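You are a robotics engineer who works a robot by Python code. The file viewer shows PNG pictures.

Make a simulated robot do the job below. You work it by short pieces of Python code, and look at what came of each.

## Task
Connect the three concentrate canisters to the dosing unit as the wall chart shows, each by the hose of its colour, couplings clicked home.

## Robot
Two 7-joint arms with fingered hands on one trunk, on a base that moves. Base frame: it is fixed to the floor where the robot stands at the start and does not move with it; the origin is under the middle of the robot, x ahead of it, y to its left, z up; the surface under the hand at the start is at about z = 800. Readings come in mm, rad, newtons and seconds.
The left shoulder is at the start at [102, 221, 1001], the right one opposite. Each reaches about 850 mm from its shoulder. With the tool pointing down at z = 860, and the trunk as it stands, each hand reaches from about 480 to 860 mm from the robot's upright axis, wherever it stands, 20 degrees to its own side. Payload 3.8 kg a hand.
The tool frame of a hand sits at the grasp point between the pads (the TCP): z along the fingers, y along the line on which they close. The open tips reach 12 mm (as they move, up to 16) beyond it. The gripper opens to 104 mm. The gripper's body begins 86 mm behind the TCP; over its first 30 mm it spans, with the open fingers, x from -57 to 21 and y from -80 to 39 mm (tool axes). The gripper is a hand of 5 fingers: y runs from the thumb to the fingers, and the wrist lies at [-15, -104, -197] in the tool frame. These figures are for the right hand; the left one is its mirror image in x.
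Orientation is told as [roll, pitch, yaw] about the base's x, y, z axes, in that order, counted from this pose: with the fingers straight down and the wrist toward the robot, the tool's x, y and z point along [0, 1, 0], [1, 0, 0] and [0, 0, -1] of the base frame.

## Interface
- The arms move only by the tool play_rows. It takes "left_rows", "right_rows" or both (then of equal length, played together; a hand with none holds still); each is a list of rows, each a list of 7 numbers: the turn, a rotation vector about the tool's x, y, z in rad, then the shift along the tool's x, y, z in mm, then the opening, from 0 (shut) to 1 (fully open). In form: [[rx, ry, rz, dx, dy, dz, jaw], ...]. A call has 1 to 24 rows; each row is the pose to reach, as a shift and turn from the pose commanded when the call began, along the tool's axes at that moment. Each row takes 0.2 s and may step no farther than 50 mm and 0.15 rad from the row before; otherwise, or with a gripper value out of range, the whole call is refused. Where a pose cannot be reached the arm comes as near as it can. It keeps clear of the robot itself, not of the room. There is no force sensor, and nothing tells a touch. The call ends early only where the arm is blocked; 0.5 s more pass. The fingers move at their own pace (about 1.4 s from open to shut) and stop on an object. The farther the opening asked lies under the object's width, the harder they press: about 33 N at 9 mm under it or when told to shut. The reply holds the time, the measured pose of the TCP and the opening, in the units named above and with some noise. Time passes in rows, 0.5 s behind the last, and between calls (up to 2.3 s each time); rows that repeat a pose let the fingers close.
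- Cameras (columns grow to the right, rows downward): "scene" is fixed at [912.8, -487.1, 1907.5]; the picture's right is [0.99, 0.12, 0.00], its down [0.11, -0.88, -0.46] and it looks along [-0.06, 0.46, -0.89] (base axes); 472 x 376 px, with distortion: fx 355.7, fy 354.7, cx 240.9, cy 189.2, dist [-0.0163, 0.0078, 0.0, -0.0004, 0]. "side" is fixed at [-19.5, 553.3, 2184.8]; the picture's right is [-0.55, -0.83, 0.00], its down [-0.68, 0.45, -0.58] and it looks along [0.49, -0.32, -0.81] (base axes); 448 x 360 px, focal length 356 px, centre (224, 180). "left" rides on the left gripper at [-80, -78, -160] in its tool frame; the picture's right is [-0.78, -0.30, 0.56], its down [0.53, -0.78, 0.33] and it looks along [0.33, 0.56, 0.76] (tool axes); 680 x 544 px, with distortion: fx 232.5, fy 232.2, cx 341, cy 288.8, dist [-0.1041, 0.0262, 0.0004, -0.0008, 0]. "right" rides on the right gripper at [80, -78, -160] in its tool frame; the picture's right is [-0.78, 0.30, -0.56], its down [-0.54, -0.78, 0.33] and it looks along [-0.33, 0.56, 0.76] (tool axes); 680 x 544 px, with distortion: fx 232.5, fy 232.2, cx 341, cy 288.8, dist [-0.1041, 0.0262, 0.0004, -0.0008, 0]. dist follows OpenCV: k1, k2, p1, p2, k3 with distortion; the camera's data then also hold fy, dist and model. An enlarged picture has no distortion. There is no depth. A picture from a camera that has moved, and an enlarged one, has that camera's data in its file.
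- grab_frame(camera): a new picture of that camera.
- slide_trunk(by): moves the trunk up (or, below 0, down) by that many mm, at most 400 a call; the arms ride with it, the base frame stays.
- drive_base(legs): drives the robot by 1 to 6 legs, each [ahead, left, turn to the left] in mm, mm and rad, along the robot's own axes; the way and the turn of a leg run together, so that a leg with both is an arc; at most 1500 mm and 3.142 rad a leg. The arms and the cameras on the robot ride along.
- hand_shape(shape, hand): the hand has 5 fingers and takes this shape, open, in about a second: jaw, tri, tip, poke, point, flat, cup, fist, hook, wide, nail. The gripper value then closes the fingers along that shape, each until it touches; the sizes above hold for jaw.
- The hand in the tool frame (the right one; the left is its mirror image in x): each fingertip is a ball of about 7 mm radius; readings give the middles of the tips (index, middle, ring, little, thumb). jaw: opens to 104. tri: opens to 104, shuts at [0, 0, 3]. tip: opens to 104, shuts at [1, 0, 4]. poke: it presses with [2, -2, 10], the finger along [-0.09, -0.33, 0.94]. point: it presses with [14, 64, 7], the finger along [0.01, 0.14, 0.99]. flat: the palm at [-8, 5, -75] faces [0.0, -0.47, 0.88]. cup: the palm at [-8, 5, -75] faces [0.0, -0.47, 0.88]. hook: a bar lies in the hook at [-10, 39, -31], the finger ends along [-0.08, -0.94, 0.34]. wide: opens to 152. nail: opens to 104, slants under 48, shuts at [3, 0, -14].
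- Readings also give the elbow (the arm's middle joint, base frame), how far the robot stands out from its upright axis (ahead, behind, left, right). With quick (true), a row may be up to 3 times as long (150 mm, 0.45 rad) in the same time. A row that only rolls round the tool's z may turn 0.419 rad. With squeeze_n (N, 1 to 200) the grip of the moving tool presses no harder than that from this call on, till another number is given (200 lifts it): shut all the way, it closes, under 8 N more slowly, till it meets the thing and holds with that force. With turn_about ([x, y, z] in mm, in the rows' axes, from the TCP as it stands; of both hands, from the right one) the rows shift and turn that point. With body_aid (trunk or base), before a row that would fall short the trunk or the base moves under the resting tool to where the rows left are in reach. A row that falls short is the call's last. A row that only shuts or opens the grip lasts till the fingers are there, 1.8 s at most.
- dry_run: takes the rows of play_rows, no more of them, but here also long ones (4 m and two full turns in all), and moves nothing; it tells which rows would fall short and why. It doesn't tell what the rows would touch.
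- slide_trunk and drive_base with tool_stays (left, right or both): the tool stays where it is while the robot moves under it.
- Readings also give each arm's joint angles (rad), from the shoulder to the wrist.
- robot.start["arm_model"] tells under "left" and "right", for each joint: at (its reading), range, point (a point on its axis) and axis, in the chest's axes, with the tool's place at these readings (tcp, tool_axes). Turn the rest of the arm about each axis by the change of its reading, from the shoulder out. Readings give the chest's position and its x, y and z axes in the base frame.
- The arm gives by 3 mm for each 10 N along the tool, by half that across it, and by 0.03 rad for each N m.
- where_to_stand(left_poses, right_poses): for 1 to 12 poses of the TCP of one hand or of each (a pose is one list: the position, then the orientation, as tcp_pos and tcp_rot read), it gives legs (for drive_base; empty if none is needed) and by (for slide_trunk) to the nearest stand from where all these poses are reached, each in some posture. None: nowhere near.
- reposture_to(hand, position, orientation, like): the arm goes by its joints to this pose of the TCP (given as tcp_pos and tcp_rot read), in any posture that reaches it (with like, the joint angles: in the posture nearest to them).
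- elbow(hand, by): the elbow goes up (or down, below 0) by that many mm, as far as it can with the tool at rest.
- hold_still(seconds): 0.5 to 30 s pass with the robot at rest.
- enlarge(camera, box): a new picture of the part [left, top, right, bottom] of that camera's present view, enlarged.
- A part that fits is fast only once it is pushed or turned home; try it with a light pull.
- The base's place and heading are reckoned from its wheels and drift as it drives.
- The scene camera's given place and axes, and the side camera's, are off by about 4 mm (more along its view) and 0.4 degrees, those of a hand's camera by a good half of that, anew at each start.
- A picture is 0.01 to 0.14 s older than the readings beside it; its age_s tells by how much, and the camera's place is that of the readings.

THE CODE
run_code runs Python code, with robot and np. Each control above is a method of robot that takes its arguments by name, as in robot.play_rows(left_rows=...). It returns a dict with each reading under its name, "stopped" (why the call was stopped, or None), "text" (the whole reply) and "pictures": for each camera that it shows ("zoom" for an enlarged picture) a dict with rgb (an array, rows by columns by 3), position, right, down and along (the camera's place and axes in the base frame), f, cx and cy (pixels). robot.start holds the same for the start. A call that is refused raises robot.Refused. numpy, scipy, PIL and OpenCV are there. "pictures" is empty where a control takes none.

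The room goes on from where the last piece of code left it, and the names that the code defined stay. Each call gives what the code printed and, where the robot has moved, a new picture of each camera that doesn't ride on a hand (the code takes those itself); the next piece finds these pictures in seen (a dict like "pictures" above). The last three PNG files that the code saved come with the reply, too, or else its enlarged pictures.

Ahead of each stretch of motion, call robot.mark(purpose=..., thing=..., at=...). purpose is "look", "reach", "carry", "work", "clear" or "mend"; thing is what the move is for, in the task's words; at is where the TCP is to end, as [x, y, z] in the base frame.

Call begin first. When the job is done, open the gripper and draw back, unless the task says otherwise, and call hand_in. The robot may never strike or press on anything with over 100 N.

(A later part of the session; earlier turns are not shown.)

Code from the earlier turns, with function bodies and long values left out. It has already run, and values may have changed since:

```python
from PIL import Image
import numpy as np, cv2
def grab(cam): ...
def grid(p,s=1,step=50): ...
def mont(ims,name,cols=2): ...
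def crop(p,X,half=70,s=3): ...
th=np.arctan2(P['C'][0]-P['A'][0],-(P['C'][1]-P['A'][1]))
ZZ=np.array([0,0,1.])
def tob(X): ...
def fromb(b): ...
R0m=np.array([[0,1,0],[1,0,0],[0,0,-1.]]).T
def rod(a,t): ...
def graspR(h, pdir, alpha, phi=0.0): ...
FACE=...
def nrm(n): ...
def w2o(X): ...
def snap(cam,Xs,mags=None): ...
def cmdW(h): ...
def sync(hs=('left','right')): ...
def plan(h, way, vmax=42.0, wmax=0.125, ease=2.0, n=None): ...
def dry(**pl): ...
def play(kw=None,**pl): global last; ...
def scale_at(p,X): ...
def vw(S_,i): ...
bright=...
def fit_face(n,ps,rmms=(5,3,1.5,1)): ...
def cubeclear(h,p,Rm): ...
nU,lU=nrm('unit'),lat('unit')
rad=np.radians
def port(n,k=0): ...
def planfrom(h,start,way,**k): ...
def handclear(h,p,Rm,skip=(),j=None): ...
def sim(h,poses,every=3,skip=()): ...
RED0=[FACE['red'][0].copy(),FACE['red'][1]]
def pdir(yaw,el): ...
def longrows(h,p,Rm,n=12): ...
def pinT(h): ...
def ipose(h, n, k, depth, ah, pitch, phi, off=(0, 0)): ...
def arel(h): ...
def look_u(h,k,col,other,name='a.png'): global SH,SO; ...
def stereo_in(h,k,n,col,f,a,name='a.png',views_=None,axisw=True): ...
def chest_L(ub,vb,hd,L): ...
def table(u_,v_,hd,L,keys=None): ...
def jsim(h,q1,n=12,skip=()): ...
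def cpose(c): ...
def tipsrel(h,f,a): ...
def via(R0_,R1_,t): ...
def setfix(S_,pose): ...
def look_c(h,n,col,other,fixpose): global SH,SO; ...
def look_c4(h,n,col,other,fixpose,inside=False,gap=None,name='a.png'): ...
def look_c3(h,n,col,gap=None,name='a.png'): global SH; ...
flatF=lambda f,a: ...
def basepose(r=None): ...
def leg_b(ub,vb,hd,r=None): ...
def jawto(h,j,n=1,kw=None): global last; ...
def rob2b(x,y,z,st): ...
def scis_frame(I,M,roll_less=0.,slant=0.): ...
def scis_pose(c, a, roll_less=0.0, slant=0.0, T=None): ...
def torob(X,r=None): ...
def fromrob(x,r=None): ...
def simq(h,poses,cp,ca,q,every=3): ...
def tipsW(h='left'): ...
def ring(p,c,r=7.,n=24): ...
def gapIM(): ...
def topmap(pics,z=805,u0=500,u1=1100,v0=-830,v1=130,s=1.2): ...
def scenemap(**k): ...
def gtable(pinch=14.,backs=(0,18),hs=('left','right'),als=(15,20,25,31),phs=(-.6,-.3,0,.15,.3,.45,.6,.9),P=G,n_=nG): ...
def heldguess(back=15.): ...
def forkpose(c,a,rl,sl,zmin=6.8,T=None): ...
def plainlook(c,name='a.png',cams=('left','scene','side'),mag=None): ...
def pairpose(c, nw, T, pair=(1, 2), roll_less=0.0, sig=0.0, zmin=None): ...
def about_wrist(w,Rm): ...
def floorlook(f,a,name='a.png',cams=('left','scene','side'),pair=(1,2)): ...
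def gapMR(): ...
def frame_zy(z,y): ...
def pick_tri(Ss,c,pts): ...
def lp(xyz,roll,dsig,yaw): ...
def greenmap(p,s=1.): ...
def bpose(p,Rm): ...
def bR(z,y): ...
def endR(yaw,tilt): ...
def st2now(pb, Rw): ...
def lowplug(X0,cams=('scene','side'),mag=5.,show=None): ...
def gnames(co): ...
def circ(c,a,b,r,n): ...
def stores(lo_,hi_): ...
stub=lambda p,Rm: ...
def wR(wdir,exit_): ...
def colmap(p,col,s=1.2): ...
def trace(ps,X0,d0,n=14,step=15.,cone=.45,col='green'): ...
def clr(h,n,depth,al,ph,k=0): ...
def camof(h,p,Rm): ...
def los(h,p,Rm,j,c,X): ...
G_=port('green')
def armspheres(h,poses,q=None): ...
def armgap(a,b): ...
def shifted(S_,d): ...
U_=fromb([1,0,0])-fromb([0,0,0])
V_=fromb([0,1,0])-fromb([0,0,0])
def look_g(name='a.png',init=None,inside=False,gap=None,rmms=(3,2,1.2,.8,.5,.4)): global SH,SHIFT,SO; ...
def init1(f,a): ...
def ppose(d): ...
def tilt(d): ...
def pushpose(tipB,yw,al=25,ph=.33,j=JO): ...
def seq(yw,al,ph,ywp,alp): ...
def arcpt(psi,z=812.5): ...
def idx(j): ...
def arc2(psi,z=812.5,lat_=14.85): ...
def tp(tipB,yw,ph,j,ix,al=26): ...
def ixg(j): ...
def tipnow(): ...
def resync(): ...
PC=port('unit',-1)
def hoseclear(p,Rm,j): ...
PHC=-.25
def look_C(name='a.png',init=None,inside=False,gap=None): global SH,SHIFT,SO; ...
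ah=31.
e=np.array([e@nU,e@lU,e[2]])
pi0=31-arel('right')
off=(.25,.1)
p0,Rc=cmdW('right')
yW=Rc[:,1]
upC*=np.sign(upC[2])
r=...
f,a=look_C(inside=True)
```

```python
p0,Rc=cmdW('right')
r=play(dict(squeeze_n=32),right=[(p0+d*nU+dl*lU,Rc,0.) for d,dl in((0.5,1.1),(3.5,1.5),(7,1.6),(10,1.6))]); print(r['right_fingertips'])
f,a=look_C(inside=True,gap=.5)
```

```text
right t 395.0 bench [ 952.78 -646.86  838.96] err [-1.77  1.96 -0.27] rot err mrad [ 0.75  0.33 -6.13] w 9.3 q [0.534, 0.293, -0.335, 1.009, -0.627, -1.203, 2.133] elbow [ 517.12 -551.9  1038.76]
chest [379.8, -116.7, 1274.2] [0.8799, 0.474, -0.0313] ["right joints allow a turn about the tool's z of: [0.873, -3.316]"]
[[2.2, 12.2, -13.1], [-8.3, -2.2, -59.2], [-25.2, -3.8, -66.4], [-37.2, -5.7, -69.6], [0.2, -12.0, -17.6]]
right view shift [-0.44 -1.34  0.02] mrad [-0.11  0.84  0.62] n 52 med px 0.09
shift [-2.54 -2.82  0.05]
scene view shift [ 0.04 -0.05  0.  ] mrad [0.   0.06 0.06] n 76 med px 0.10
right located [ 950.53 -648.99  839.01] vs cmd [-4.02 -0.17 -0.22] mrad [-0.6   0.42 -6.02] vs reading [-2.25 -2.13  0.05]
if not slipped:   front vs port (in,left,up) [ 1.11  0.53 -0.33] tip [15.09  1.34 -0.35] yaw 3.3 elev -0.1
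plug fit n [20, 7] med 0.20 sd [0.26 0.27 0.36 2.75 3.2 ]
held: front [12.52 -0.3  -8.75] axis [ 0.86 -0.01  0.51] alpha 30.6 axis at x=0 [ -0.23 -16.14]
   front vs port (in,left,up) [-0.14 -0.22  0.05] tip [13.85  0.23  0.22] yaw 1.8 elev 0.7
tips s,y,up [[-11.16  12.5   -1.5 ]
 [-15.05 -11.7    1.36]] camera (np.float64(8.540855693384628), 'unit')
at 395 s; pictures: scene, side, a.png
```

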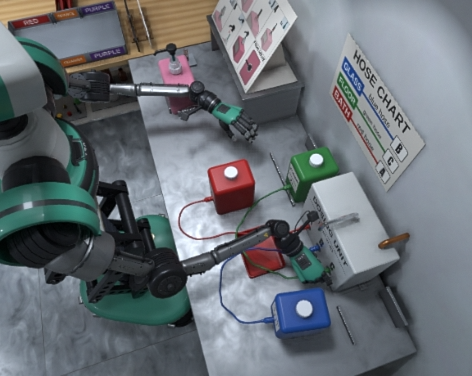

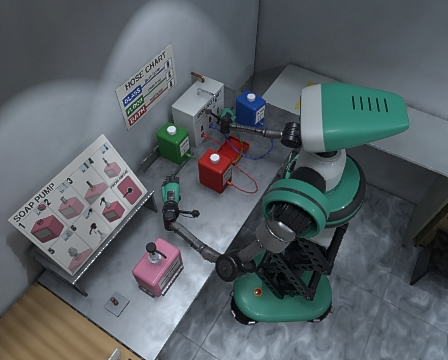

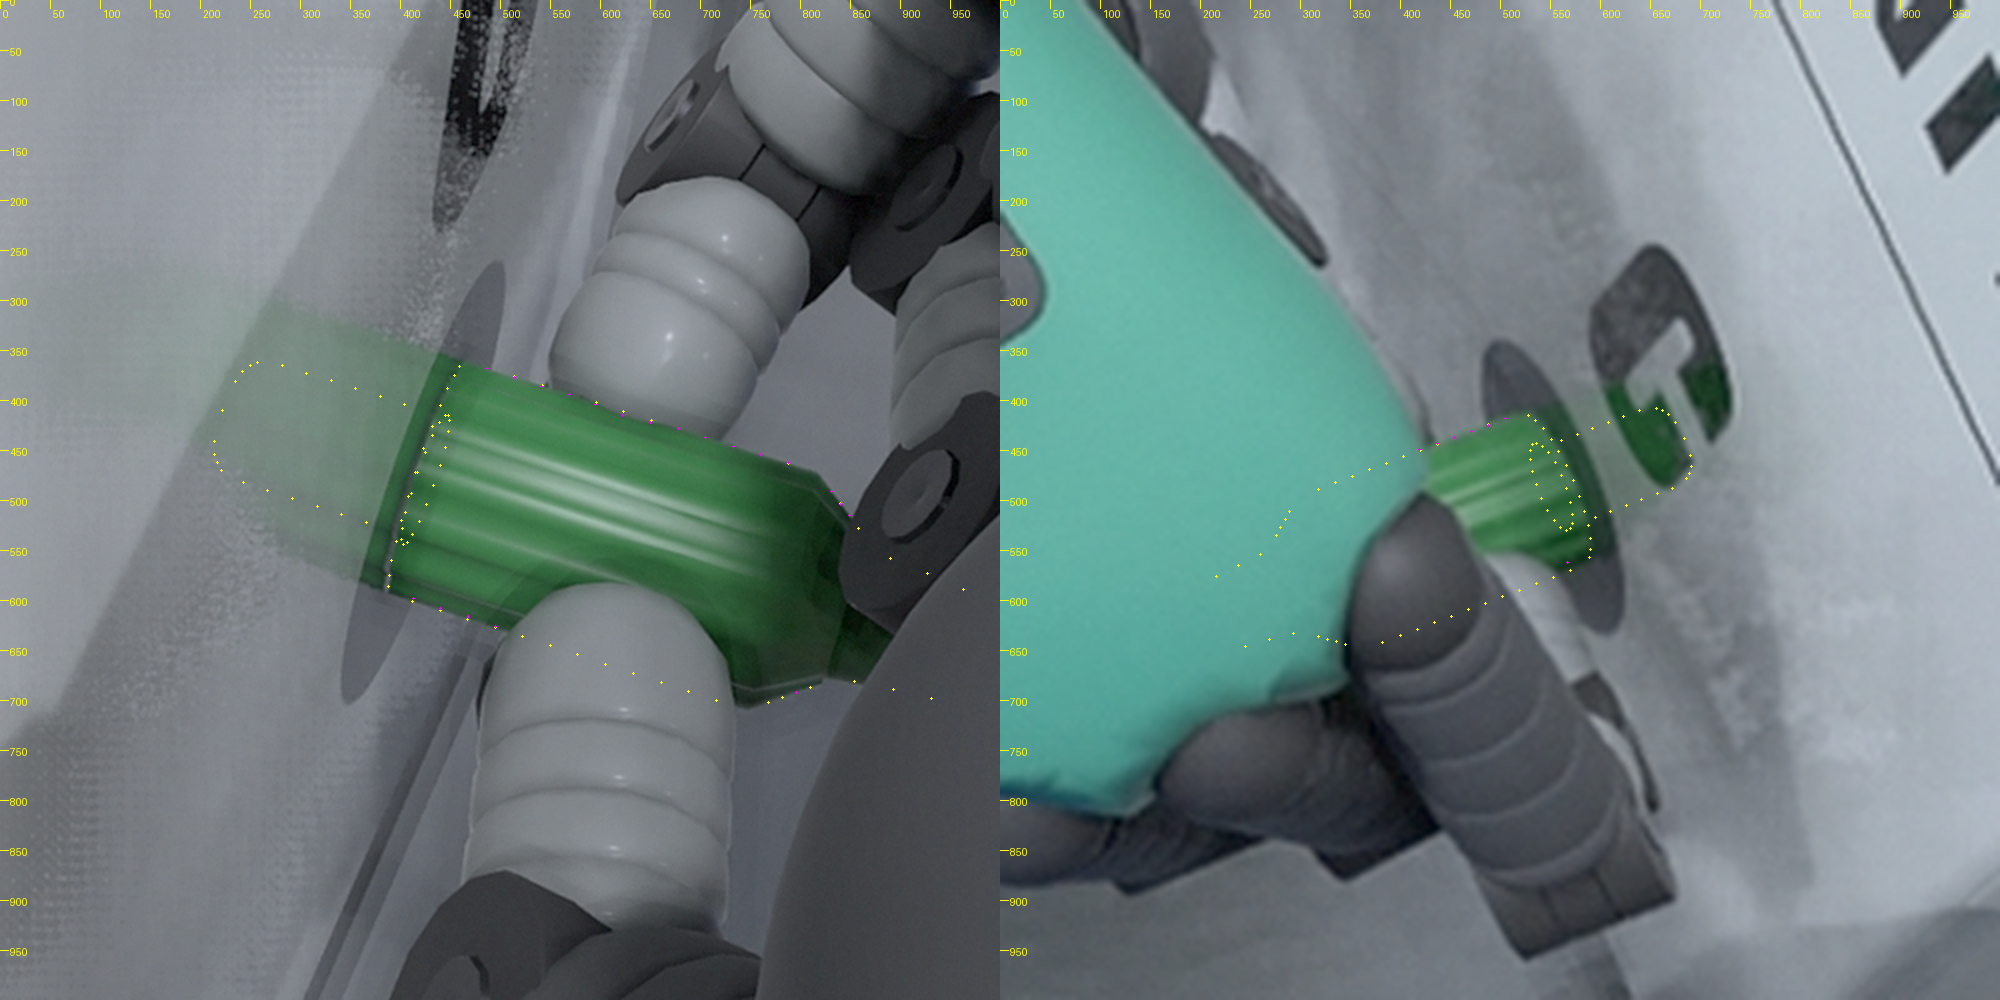

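```python
p0,Rc=cmdW('right')
robot.mark(purpose='work',thing='light pull on the green coupling at port C',at=[float(a_) for a_ in w2o(p0-6*nU)])
r=play(right=[(p0-d*nU,Rc,0.) for d in(5,10,13.5,16)]); print(r['right_fingertips'])
f,a=look_C(inside=True,gap=.5)
```

```text
right t 396.1 bench [ 949.45 -646.44  838.96] err [14.92  2.56 -0.05] rot err mrad [ 2.47 -3.94 10.86] w 7.9 q [0.494, 0.309, -0.323, 1.077, -0.621, -1.213, 2.119] elbow [ 507.94 -561.67 1032.16]
chest [385.4, -115.1, 1273.5] [0.8792, 0.4752, -0.0355] ["right joints allow a turn about the tool's z of: [1.571, -3.84]"]
[[2.2, 12.2, -13.1], [-8.3, -2.2, -59.2], [-25.2, -3.8, -66.4], [-37.2, -5.7, -69.6], [1.0, -11.8, -16.0]]
right view shift [0.51 0.75 0.44] mrad [-0.42  0.84  0.59] n 52 med px 0.11
shift [-2.01 -2.09  0.49]
scene view shift [ 0.04 -0.02  0.09] mrad [ 0.02  0.03 -0.01] n 76 med px 0.11
right located [ 948.22 -648.6   839.46] vs cmd [13.69  0.4   0.45] mrad [ 1.44 -4.05  9.91] vs reading [-1.23 -2.16  0.5 ]
if not slipped:   front vs port (in,left,up) [-2.54  0.21  0.53] tip [11.44  0.79  0.76] yaw 2.4 elev 0.9
plug fit n [23, 9] med 0.25 sd [0.24 0.25 0.35 2.37 2.83]
held: front [14.2   0.02 -7.06] axis [0.87 0.   0.49] alpha 29.6 axis at x=0 [ -0.01 -15.11]
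   front vs port (in,left,up) [-0.21 -0.16  0.06] tip [13.77  0.39  0.55] yaw 2.2 elev 2.0
tips s,y,up [[-13.39  12.18  -0.66]
 [-15.91 -11.82   1.27]] camera (np.float64(12.638945178435165), 'unit')
at 396 s; pictures: scene, side, a.png
```

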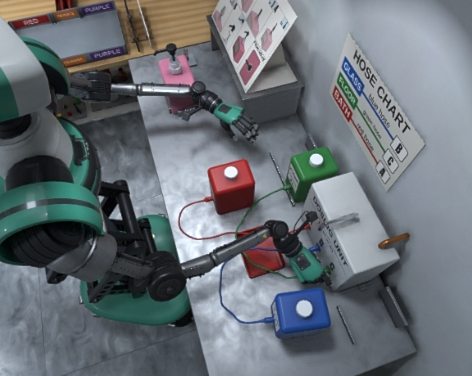

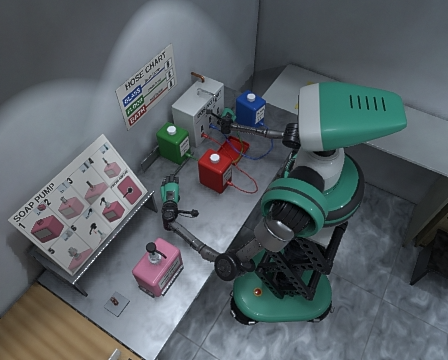

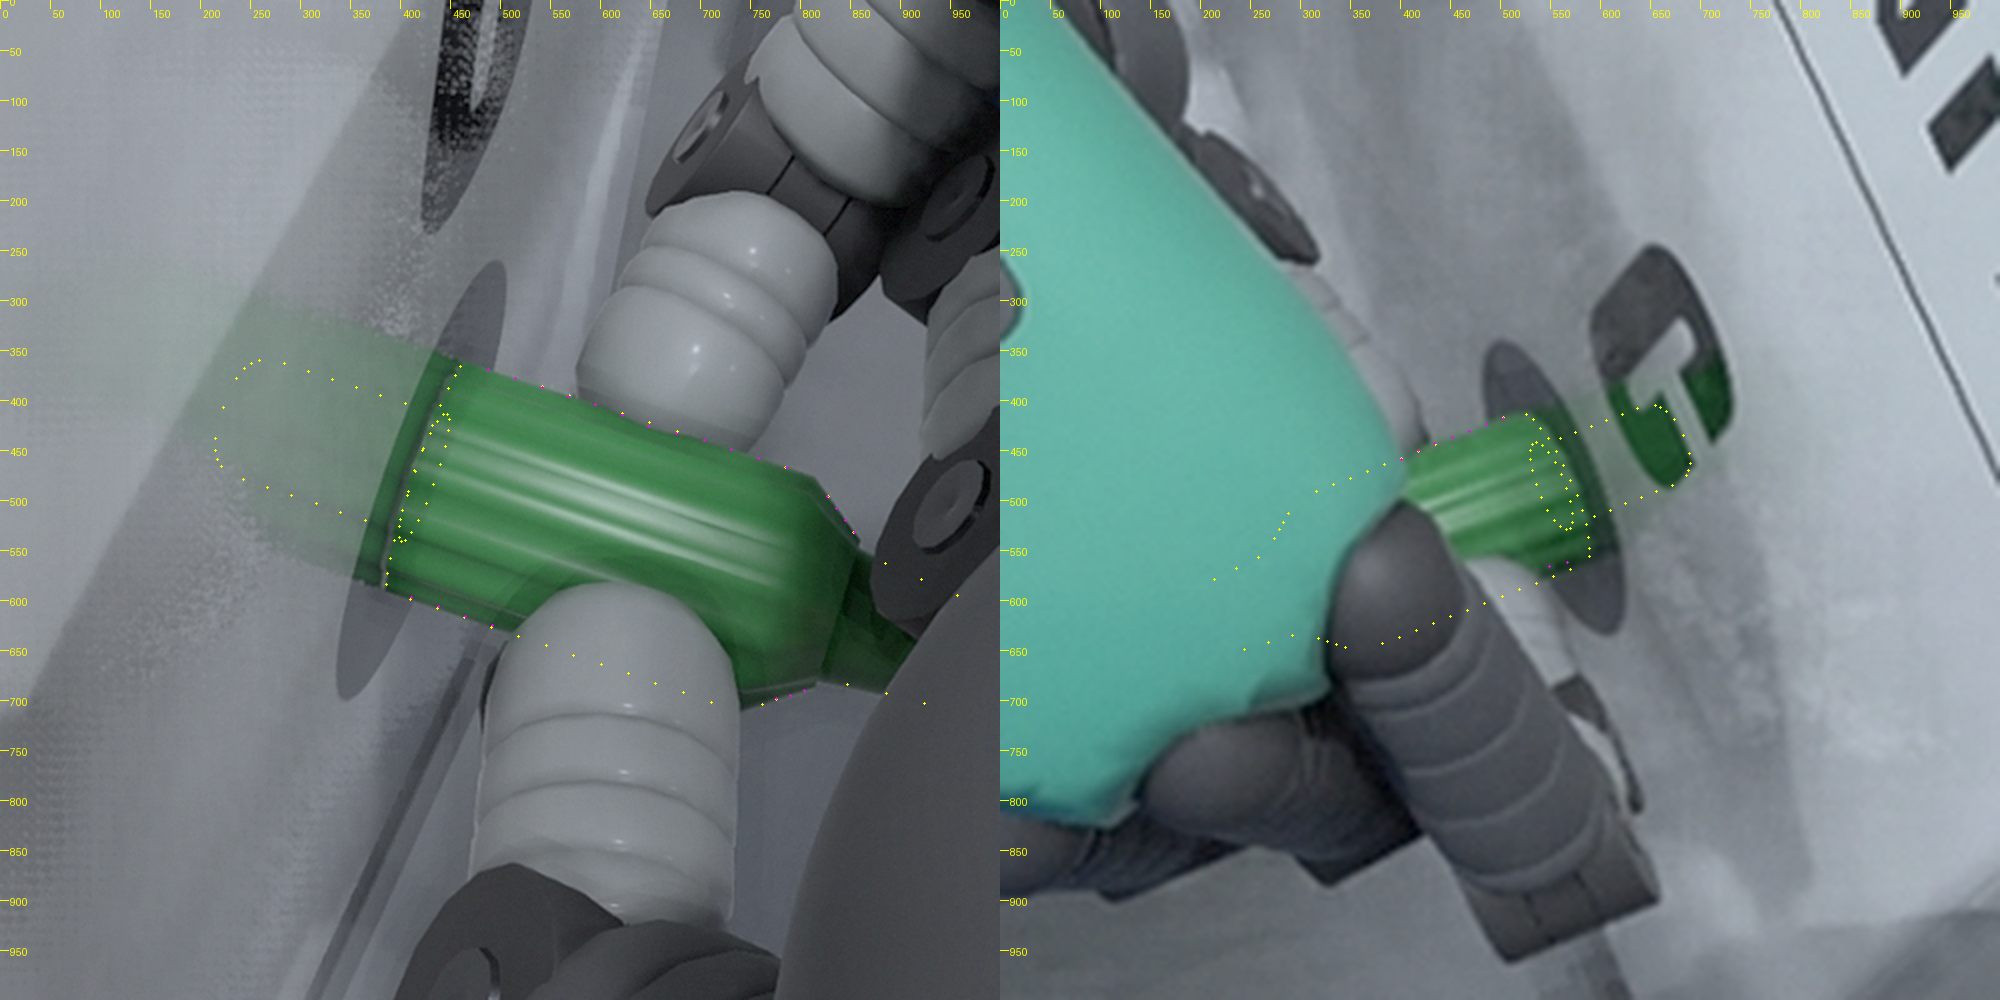

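```python
p0,Rc=cmdW('right')
hl=[(p0+3*nU,Rc,0.),(p0+3*nU,Rc,.26)]
Rend=graspR('right',pdir(15,0),rad(32),.1)
way=[(p0-3*nU-34*Rc[:,2],Rc,.26),(fromb([860,-605,925]),via(Rc,Rend,.15),.26),(fromb([770,-570,985]),via(Rc,Rend,.55),.45),(fromb([690,-540,1010]),Rend,1.)]
rr=hl+planfrom('right',hl[-1],way,vmax=32,ease=2.2)
sync(['left']); pl0,Rl0=cmdW('left'); Rle=rod(ZZ,th+rad(45)-np.pi/2)@rod(np.array([0,1.,0]),-rad(35))@R0m
ll=[(pl0,Rl0,.5)]*2+plan('left',[(pl0+60*ZZ-15*U_-8*V_,via(Rl0,Rle,.2),.55),(fromb([770,-130,1050]),Rle,1.)],n=len(rr)-2)
print(len(rr),[(handclear('right',p,Rm,('bench',),j)[:2],round(cubeclear('right',p,Rm)[0]),hoseclear(p,Rm,j)) for p,Rm,j in rr]); sim('left',ll,2); sim('right',rr,4,('bench',))
print([armgap(a_,b_) for a_,b_ in zip(armspheres('left',ll),armspheres('right',rr))]); r=dry(left=ll,right=rr)
```

```text
15 [((2, 'unit'), 10, 13), ((3, 'unit'), 10, 13), ((7, 'unit'), 14, 14), ((20, 'unit'), 27, 17), ((21, 'blue'), 43, 34), ((25, 'blue'), 60, 53), ((33, 'blue'), 82, 72), ((42, 'blue'), 106, 92), ((52, 'blue'), 133, 110), ((60, 'blue'), 162, 125), ((70, 'blue'), 192, 137), ((80, 'blue'), 223, 149), ((91, 'blue'), 243, 166), ((101, 'blue'), 252, 180), ((104, 'blue'), 254, 185)]
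0 [ 860. -135.  884.] j0.50 e0.0 q [ 0.42  0.54 -0.55  1.28  2.06 -0.73 -1.55] lim0.81 elb [ 437.   95. 1043.] arm 12 soap hand (34, 'shelf', 17)
2 [ 859. -136.  888.] j0.50 e0.0 q [ 0.42  0.55 -0.55  1.3   2.05 -0.72 -1.52] lim0.81 elb [ 436.   98. 1044.] arm 12 soap hand (36, 'shelf', 17)
4 [ 853. -141.  918.] j0.53 e0.0 q [ 0.42  0.63 -0.59  1.45  2.   -0.63 -1.38] lim0.86 elb [ 429.  116. 1054.] arm 23 soap hand (45, 'shelf', 17)
6 [ 842. -143.  951.] j0.58 e0.0 q [ 0.42  0.74 -0.63  1.62  1.93 -0.54 -1.19] lim0.90 elb [ 421.  141. 1070.] arm 45 soap hand (55, 'shelf', 15)
8 [ 826. -142.  983.] j0.71 e0.0 q [ 0.45  0.87 -0.69  1.79  1.82 -0.43 -0.95] lim0.73 elb [ 413.  168. 1096.] arm 62 pump hand (64, 'shelf', 15)
10 [ 806. -139. 1012.] j0.83 e0.0 q [ 0.49  1.02 -0.75  1.95  1.66 -0.34 -0.66] lim0.57 elb [ 403.  194. 1129.] arm 76 pump hand (78, 'shelf', 15)
12 [ 783. -134. 1038.] j0.94 e0.0 q [ 0.5   1.15 -0.76  2.1   1.43 -0.29 -0.32] lim0.42 elb [ 389.  214. 1159.] arm 100 pump hand (95, 'shelf', 15)
14 [ 770. -130. 1050.] j1.00 e0.0 q [ 0.48  1.21 -0.73  2.17  1.32 -0.29 -0.17] lim0.35 elb [ 379.  221. 1173.] arm 114 pump hand (106, 'shelf', 15)
0 [ 951. -649.  839.] j0.00 e0.0 q [ 0.5   0.31 -0.32  1.07 -0.62 -1.21  2.12] lim0.71 elb [ 511. -561. 1033.] arm 62 unit hand (2, 'unit', 0)
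1 [ 951. -649.  839.] j0.26 e0.0 q [ 0.5   0.31 -0.32  1.07 -0.62 -1.21  2.12] lim0.71 elb [ 511. -561. 1033.] arm 62 unit hand (3, 'unit', 2)
2 [ 947. -648.  845.] j0.26 e0.0 q [ 0.47  0.32 -0.32  1.12 -0.61 -1.23  2.1 ] lim0.72 elb [ 506. -564. 1031.] arm 65 spout hand (7, 'unit', 2)
4 [ 912. -636.  882.] j0.26 e0.0 q [ 0.34  0.37 -0.28  1.44 -0.57 -1.38  2.  ] lim0.63 elb [ 471. -580. 1017.] arm 71 spout hand (21, 'blue', 3)
8 [ 822. -589.  954.] j0.34 e0.0 q [ 0.08  0.42 -0.2   2.02 -0.45 -1.64  1.84] lim0.37 elb [ 404. -601. 1004.] arm 142 red hand (52, 'blue', 9)
12 [ 716. -550. 1004.] j0.83 e3.3 q [-0.21  0.42 -0.05  2.51 -0.26 -1.77  1.75] lim0.00 elb [ 328. -611. 1006.] arm 202 red hand (91, 'blue', 0)
13 [ 697. -542. 1009.] j0.96 e29.4 q [-0.2   0.39 -0.05  2.51 -0.24 -1.79  1.73] lim0.00 elb [ 330. -603. 1002.] arm 201 red hand (101, 'blue', 0)
14 [ 690. -540. 1010.] j1.00 e38.0 q [-0.19  0.36 -0.05  2.51 -0.24 -1.8   1.7 ] lim0.00 elb [ 329. -595.  999.] arm 201 red hand (104, 'blue', 0)
[313, 313, 312, 308, 303, 298, 294, 297, 304, 310, 313, 320, 328, 333, 334]
dry: [15, 15] right hand would fall short: row 14, 15 (row 14: joint 4 at its end (1 is at the shoulder); short by 24.0 mm and 0.052 rad; the last pose is in reach with the trunk moved by 50.0 mm; with body_aid the robot looks for a place from which the rows are in reach)
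left fingertips at the last pose, as now bent (base frame): [[786.0, 191.0, 1073.0], [793.0, 207.0, 1074.0], [796.0, 222.0, 1077.0], [795.0, 240.0, 1089.0], [719.0, 223.0, 1022.0]]
right fingertips at the last pose, as now bent (base frame): [[853.0, -207.0, 1021.0], [820.0, -220.0, 1056.0], [804.0, -230.0, 1053.0], [793.0, -236.0, 1050.0], [835.0, -191.0, 1025.0]]
at 396 s; pictures: scene, side
```

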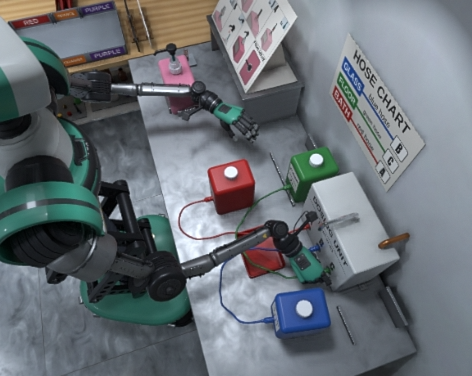

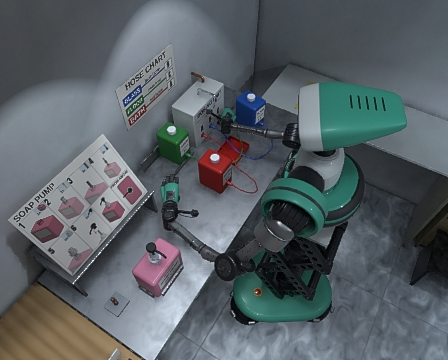

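```python
Rend=graspR('right',pdir(15,0),rad(28),.15)
way=[(p0-3*nU-34*Rc[:,2],Rc,.26),(fromb([865,-605,925]),via(Rc,Rend,.15),.26),(fromb([800,-565,985]),via(Rc,Rend,.55),.45),(fromb([752,-530,1015]),Rend,1.)]
rr=hl+planfrom('right',hl[-1],way,vmax=30,ease=2.2)
ll=[(pl0,Rl0,.5)]*2+plan('left',[(pl0+60*ZZ-15*U_-8*V_,via(Rl0,Rle,.2),.55),(fromb([770,-130,1050]),Rle,1.)],n=len(rr)-2)
print([(handclear('right',p,Rm,('bench',),j)[:2],round(cubeclear('right',p,Rm)[0])) for p,Rm,j in rr]); r=dry(left=ll,right=rr)
if 'every row' in r['text']:
    robot.mark(purpose='clear',thing='green coupling at port C',at=[float(x) for x in w2o(rr[-1][0])])
    r=play(left=ll,right=rr); print(r['left_gripper_width'],r['right_gripper_width'])
    SS=snap('scene',[port('unit',0),port('blue'),port('red'),G_,fromb([780,-500,850])],[6,6,6,6,2]); SD=snap('side',[port('unit',0),port('blue'),port('red'),G_,fromb([800,-480,850])],[6,6,6,6,2.6])
    SR=snap('right',[port('unit',0)-15*nU],[2.5]); SL=snap('left',[G_],[4])
    mont([grid(bright(vw(SS,4),1.15),1.9),grid(bright(vw(SD,4),1.3),2),grid(bright(vw(SR,-1),1.3),1.35),grid(bright(vw(SL,-1),1.3),1.35)],'a.png')
```

```text
[((2, 'unit'), 10), ((3, 'unit'), 10), ((7, 'unit'), 14), ((20, 'unit'), 27), ((21, 'blue'), 41), ((24, 'blue'), 57), ((33, 'blue'), 76), ((43, 'blue'), 97), ((56, 'blue'), 121), ((69, 'blue'), 148), ((80, 'blue'), 175), ((89, 'blue'), 200), ((93, 'blue'), 217), ((95, 'blue'), 222)]
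dry: [14, 14] every row is in reach
left fingertips at the last pose, as now bent (base frame): [[786.0, 191.0, 1073.0], [793.0, 207.0, 1074.0], [796.0, 222.0, 1077.0], [795.0, 240.0, 1089.0], [719.0, 223.0, 1022.0]]
right fingertips at the last pose, as now bent (base frame): [[906.0, -172.0, 1026.0], [876.0, -185.0, 1063.0], [861.0, -195.0, 1062.0], [850.0, -201.0, 1060.0], [889.0, -156.0, 1031.0]]
left t 400.2 bench [ 768.99 -129.31 1051.36] err [-1.01  0.69  1.36] rot err mrad [-7.49 -4.02 -2.03] w 151.7 q [0.478, 1.215, -0.737, 2.168, 1.325, -0.281, -0.175] elbow [ 376.23  220.08 1172.96]
right t 400.2 bench [ 750.9  -527.25 1014.66] err [-1.1   2.75 -0.34] rot err mrad [-2.82 -1.07 -1.75] w 92.3 q [0.028, 0.363, -0.077, 2.389, -0.15, -1.904, 1.663] elbow [ 389.24 -589.66  996.56]
chest [383.9, -114.8, 1273.0] [0.8796, 0.4744, -0.0347] ["left joints allow a turn about the tool's z of: [0.0, 0.0]", "right joints allow a turn about the tool's z of: [0.175, -1.745]"]
151.7 92.3
at 400 s; pictures: scene, side, a.png
```

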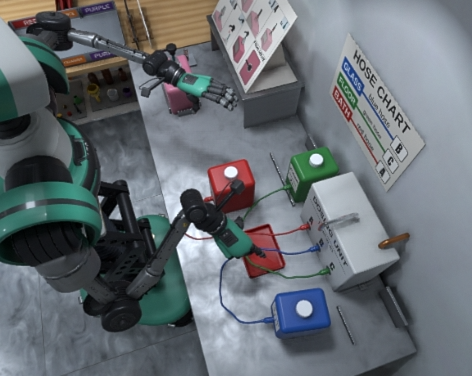

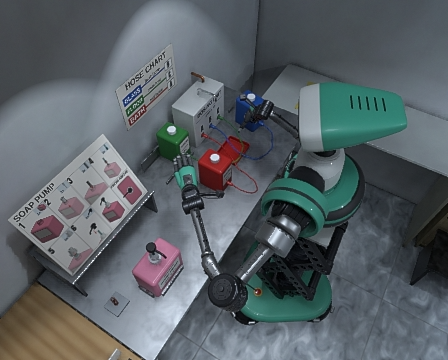

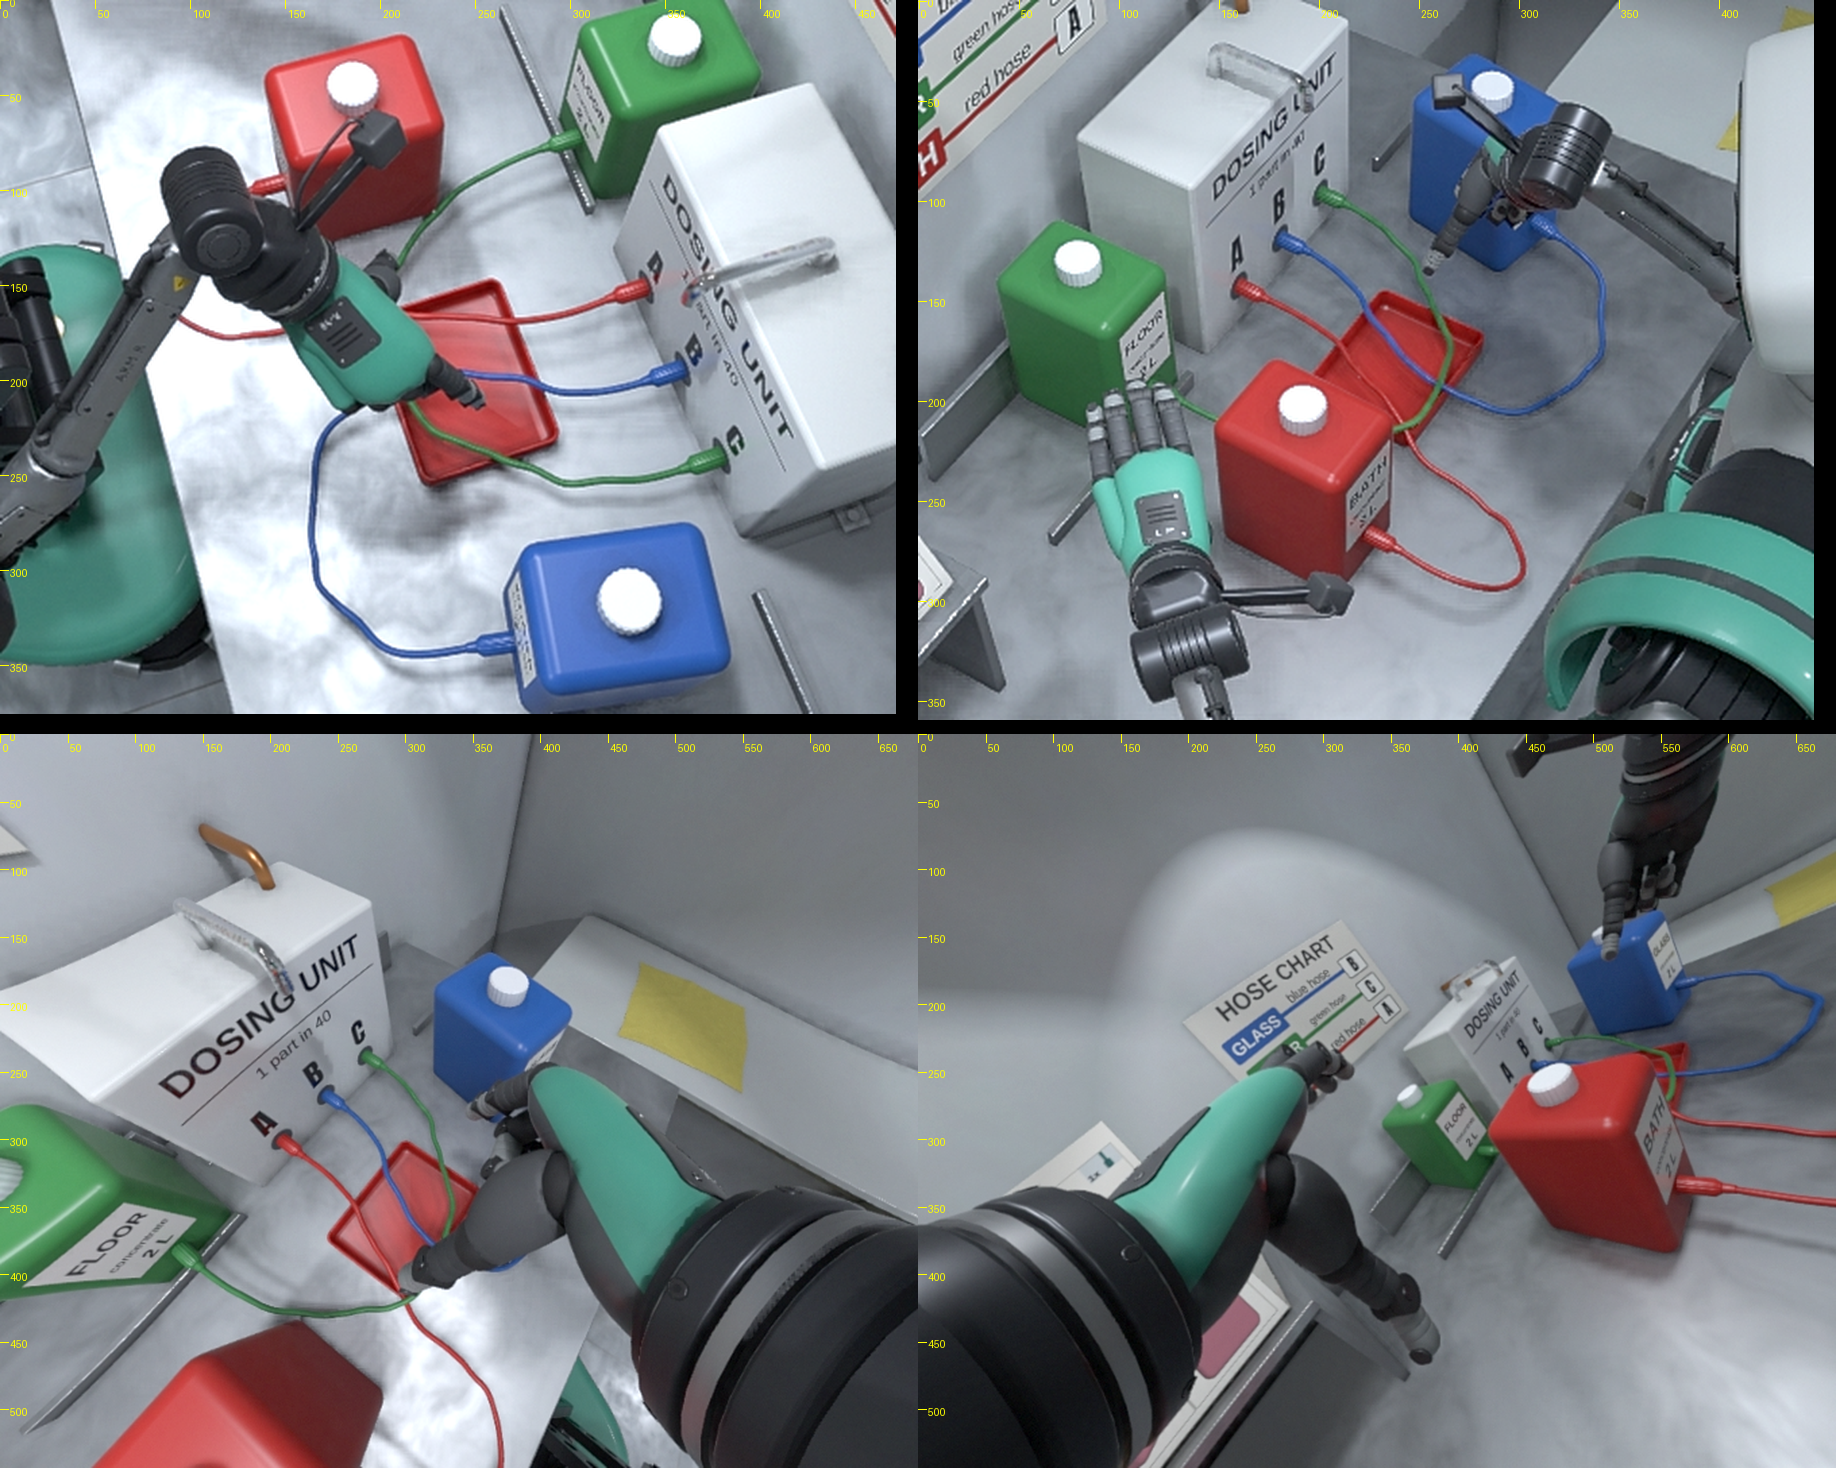

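```python
ims=[]
for n,k,cam in (('unit',1,'scene'),('unit',0,'scene'),('unit',-1,'scene'),('red',0,'left'),('green',0,'right'),('blue',0,'scene')):
    X=port(n,k); S_=snap(cam,[X-8*nrm(n)],[6]); p=vw(S_,0); hf=int(np.clip(38/scale_at(p,X),40,240)); im=bright(crop(p,X-8*nrm(n),hf,max(1,int(np.ceil(310/hf)))),1.25)
    im=im['rgb'] if isinstance(im,dict) else im
    ims.append(Image.fromarray(np.asarray(im).astype(np.uint8)).resize((620,620)))
mont(ims,'a.png',3)
for n in('red','blue','green'):
    S_=snap('side',[FACE[n][0]+40*ZZ],[6]); F=fit_face(n,[vw(S_,0)]); print('   ',n,tob(F[0]).round(1),round(np.degrees(F[1]-th),1))
print('RED0',tob(RED0[0]).round(1))
st=robot.start['pictures']
mont([Image.fromarray(np.asarray(x).astype(np.uint8)).resize((944,752)) for x in(st['scene']['rgb'],grab('scene')['rgb'],st['side']['rgb'],grab('side')['rgb'])],'b.png')
```

```text
red moved (in,left) [-0.  0.] deg 0.00 n 80 med 0.04
    red [ 695.6 -306.1  852.3] -1.1
blue moved (in,left) [ 1.12 -0.95] deg 4.87 n 33 med 0.86
    blue [ 753.6 -726.1  852.4] -6.0
green moved (in,left) [ 0.25 -0.51] deg 0.04 n 76 med 0.06
    green [ 956.4 -345.4  852.5] 0.1
RED0 [ 686.8 -308.8  852.3]
at 400 s; pictures: a.png, b.png
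```

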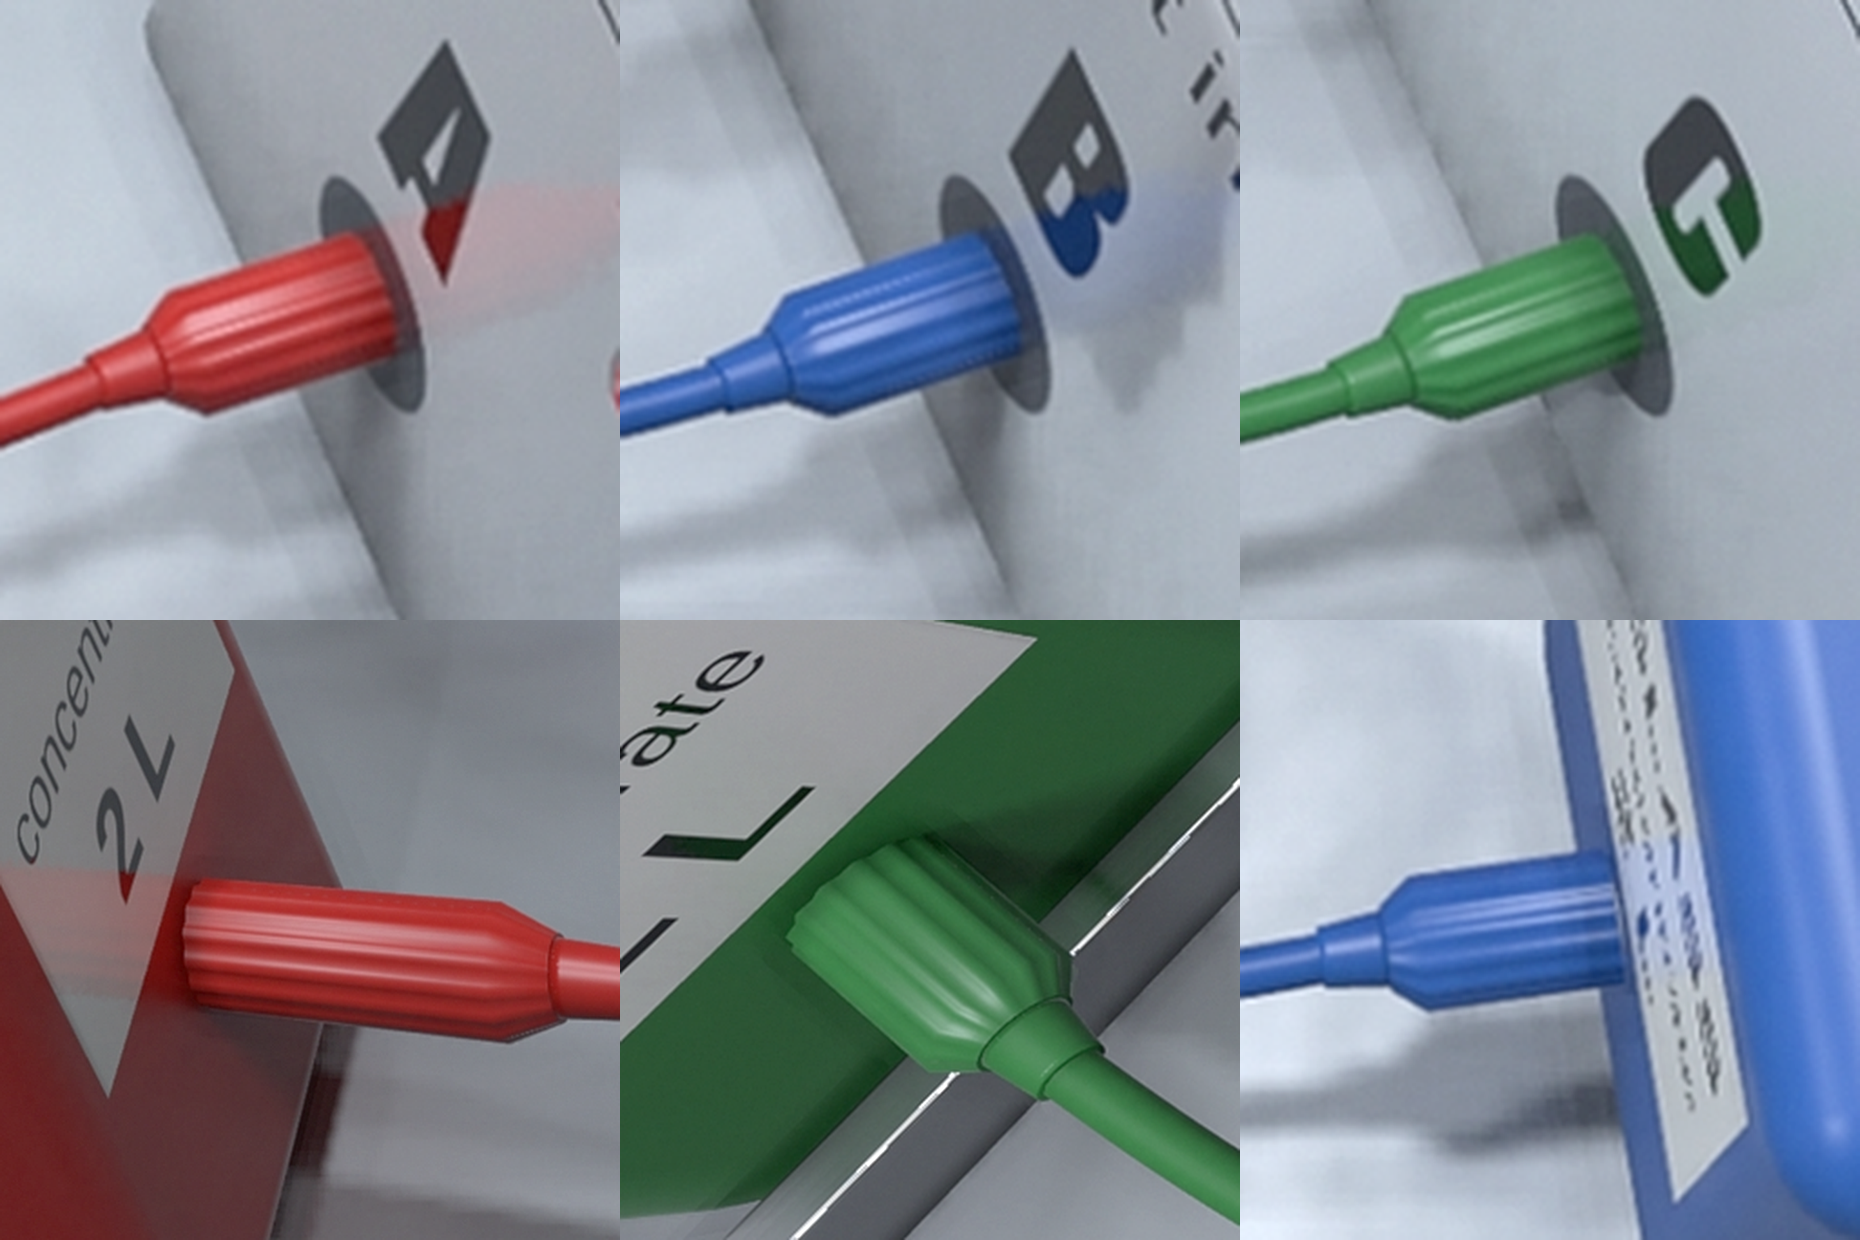

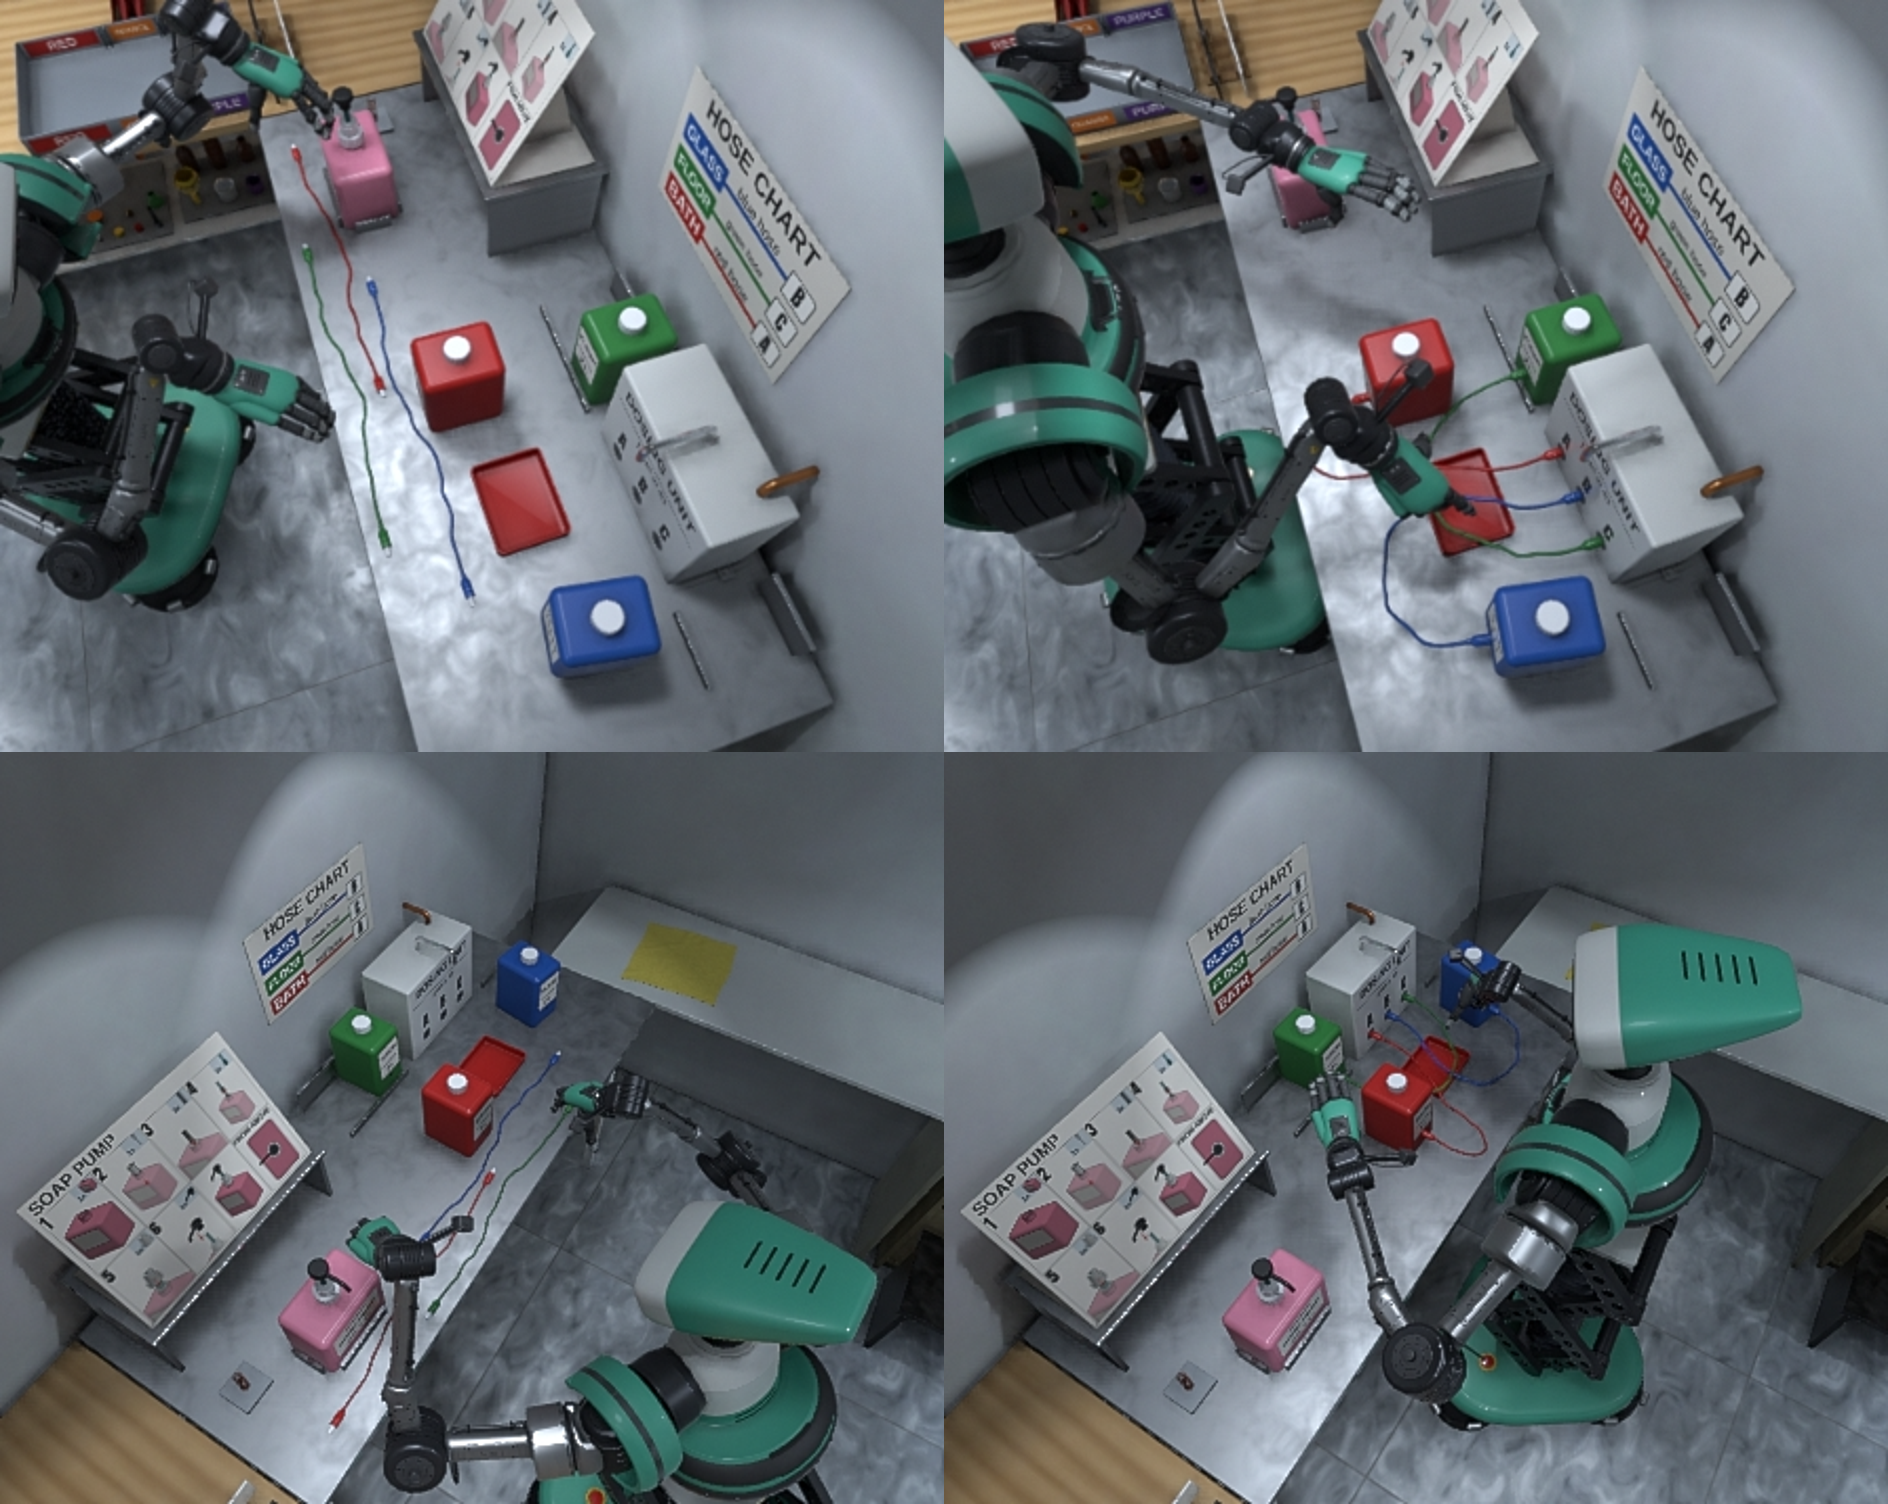

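Request:
hand_in()

```text
Handed in.
```

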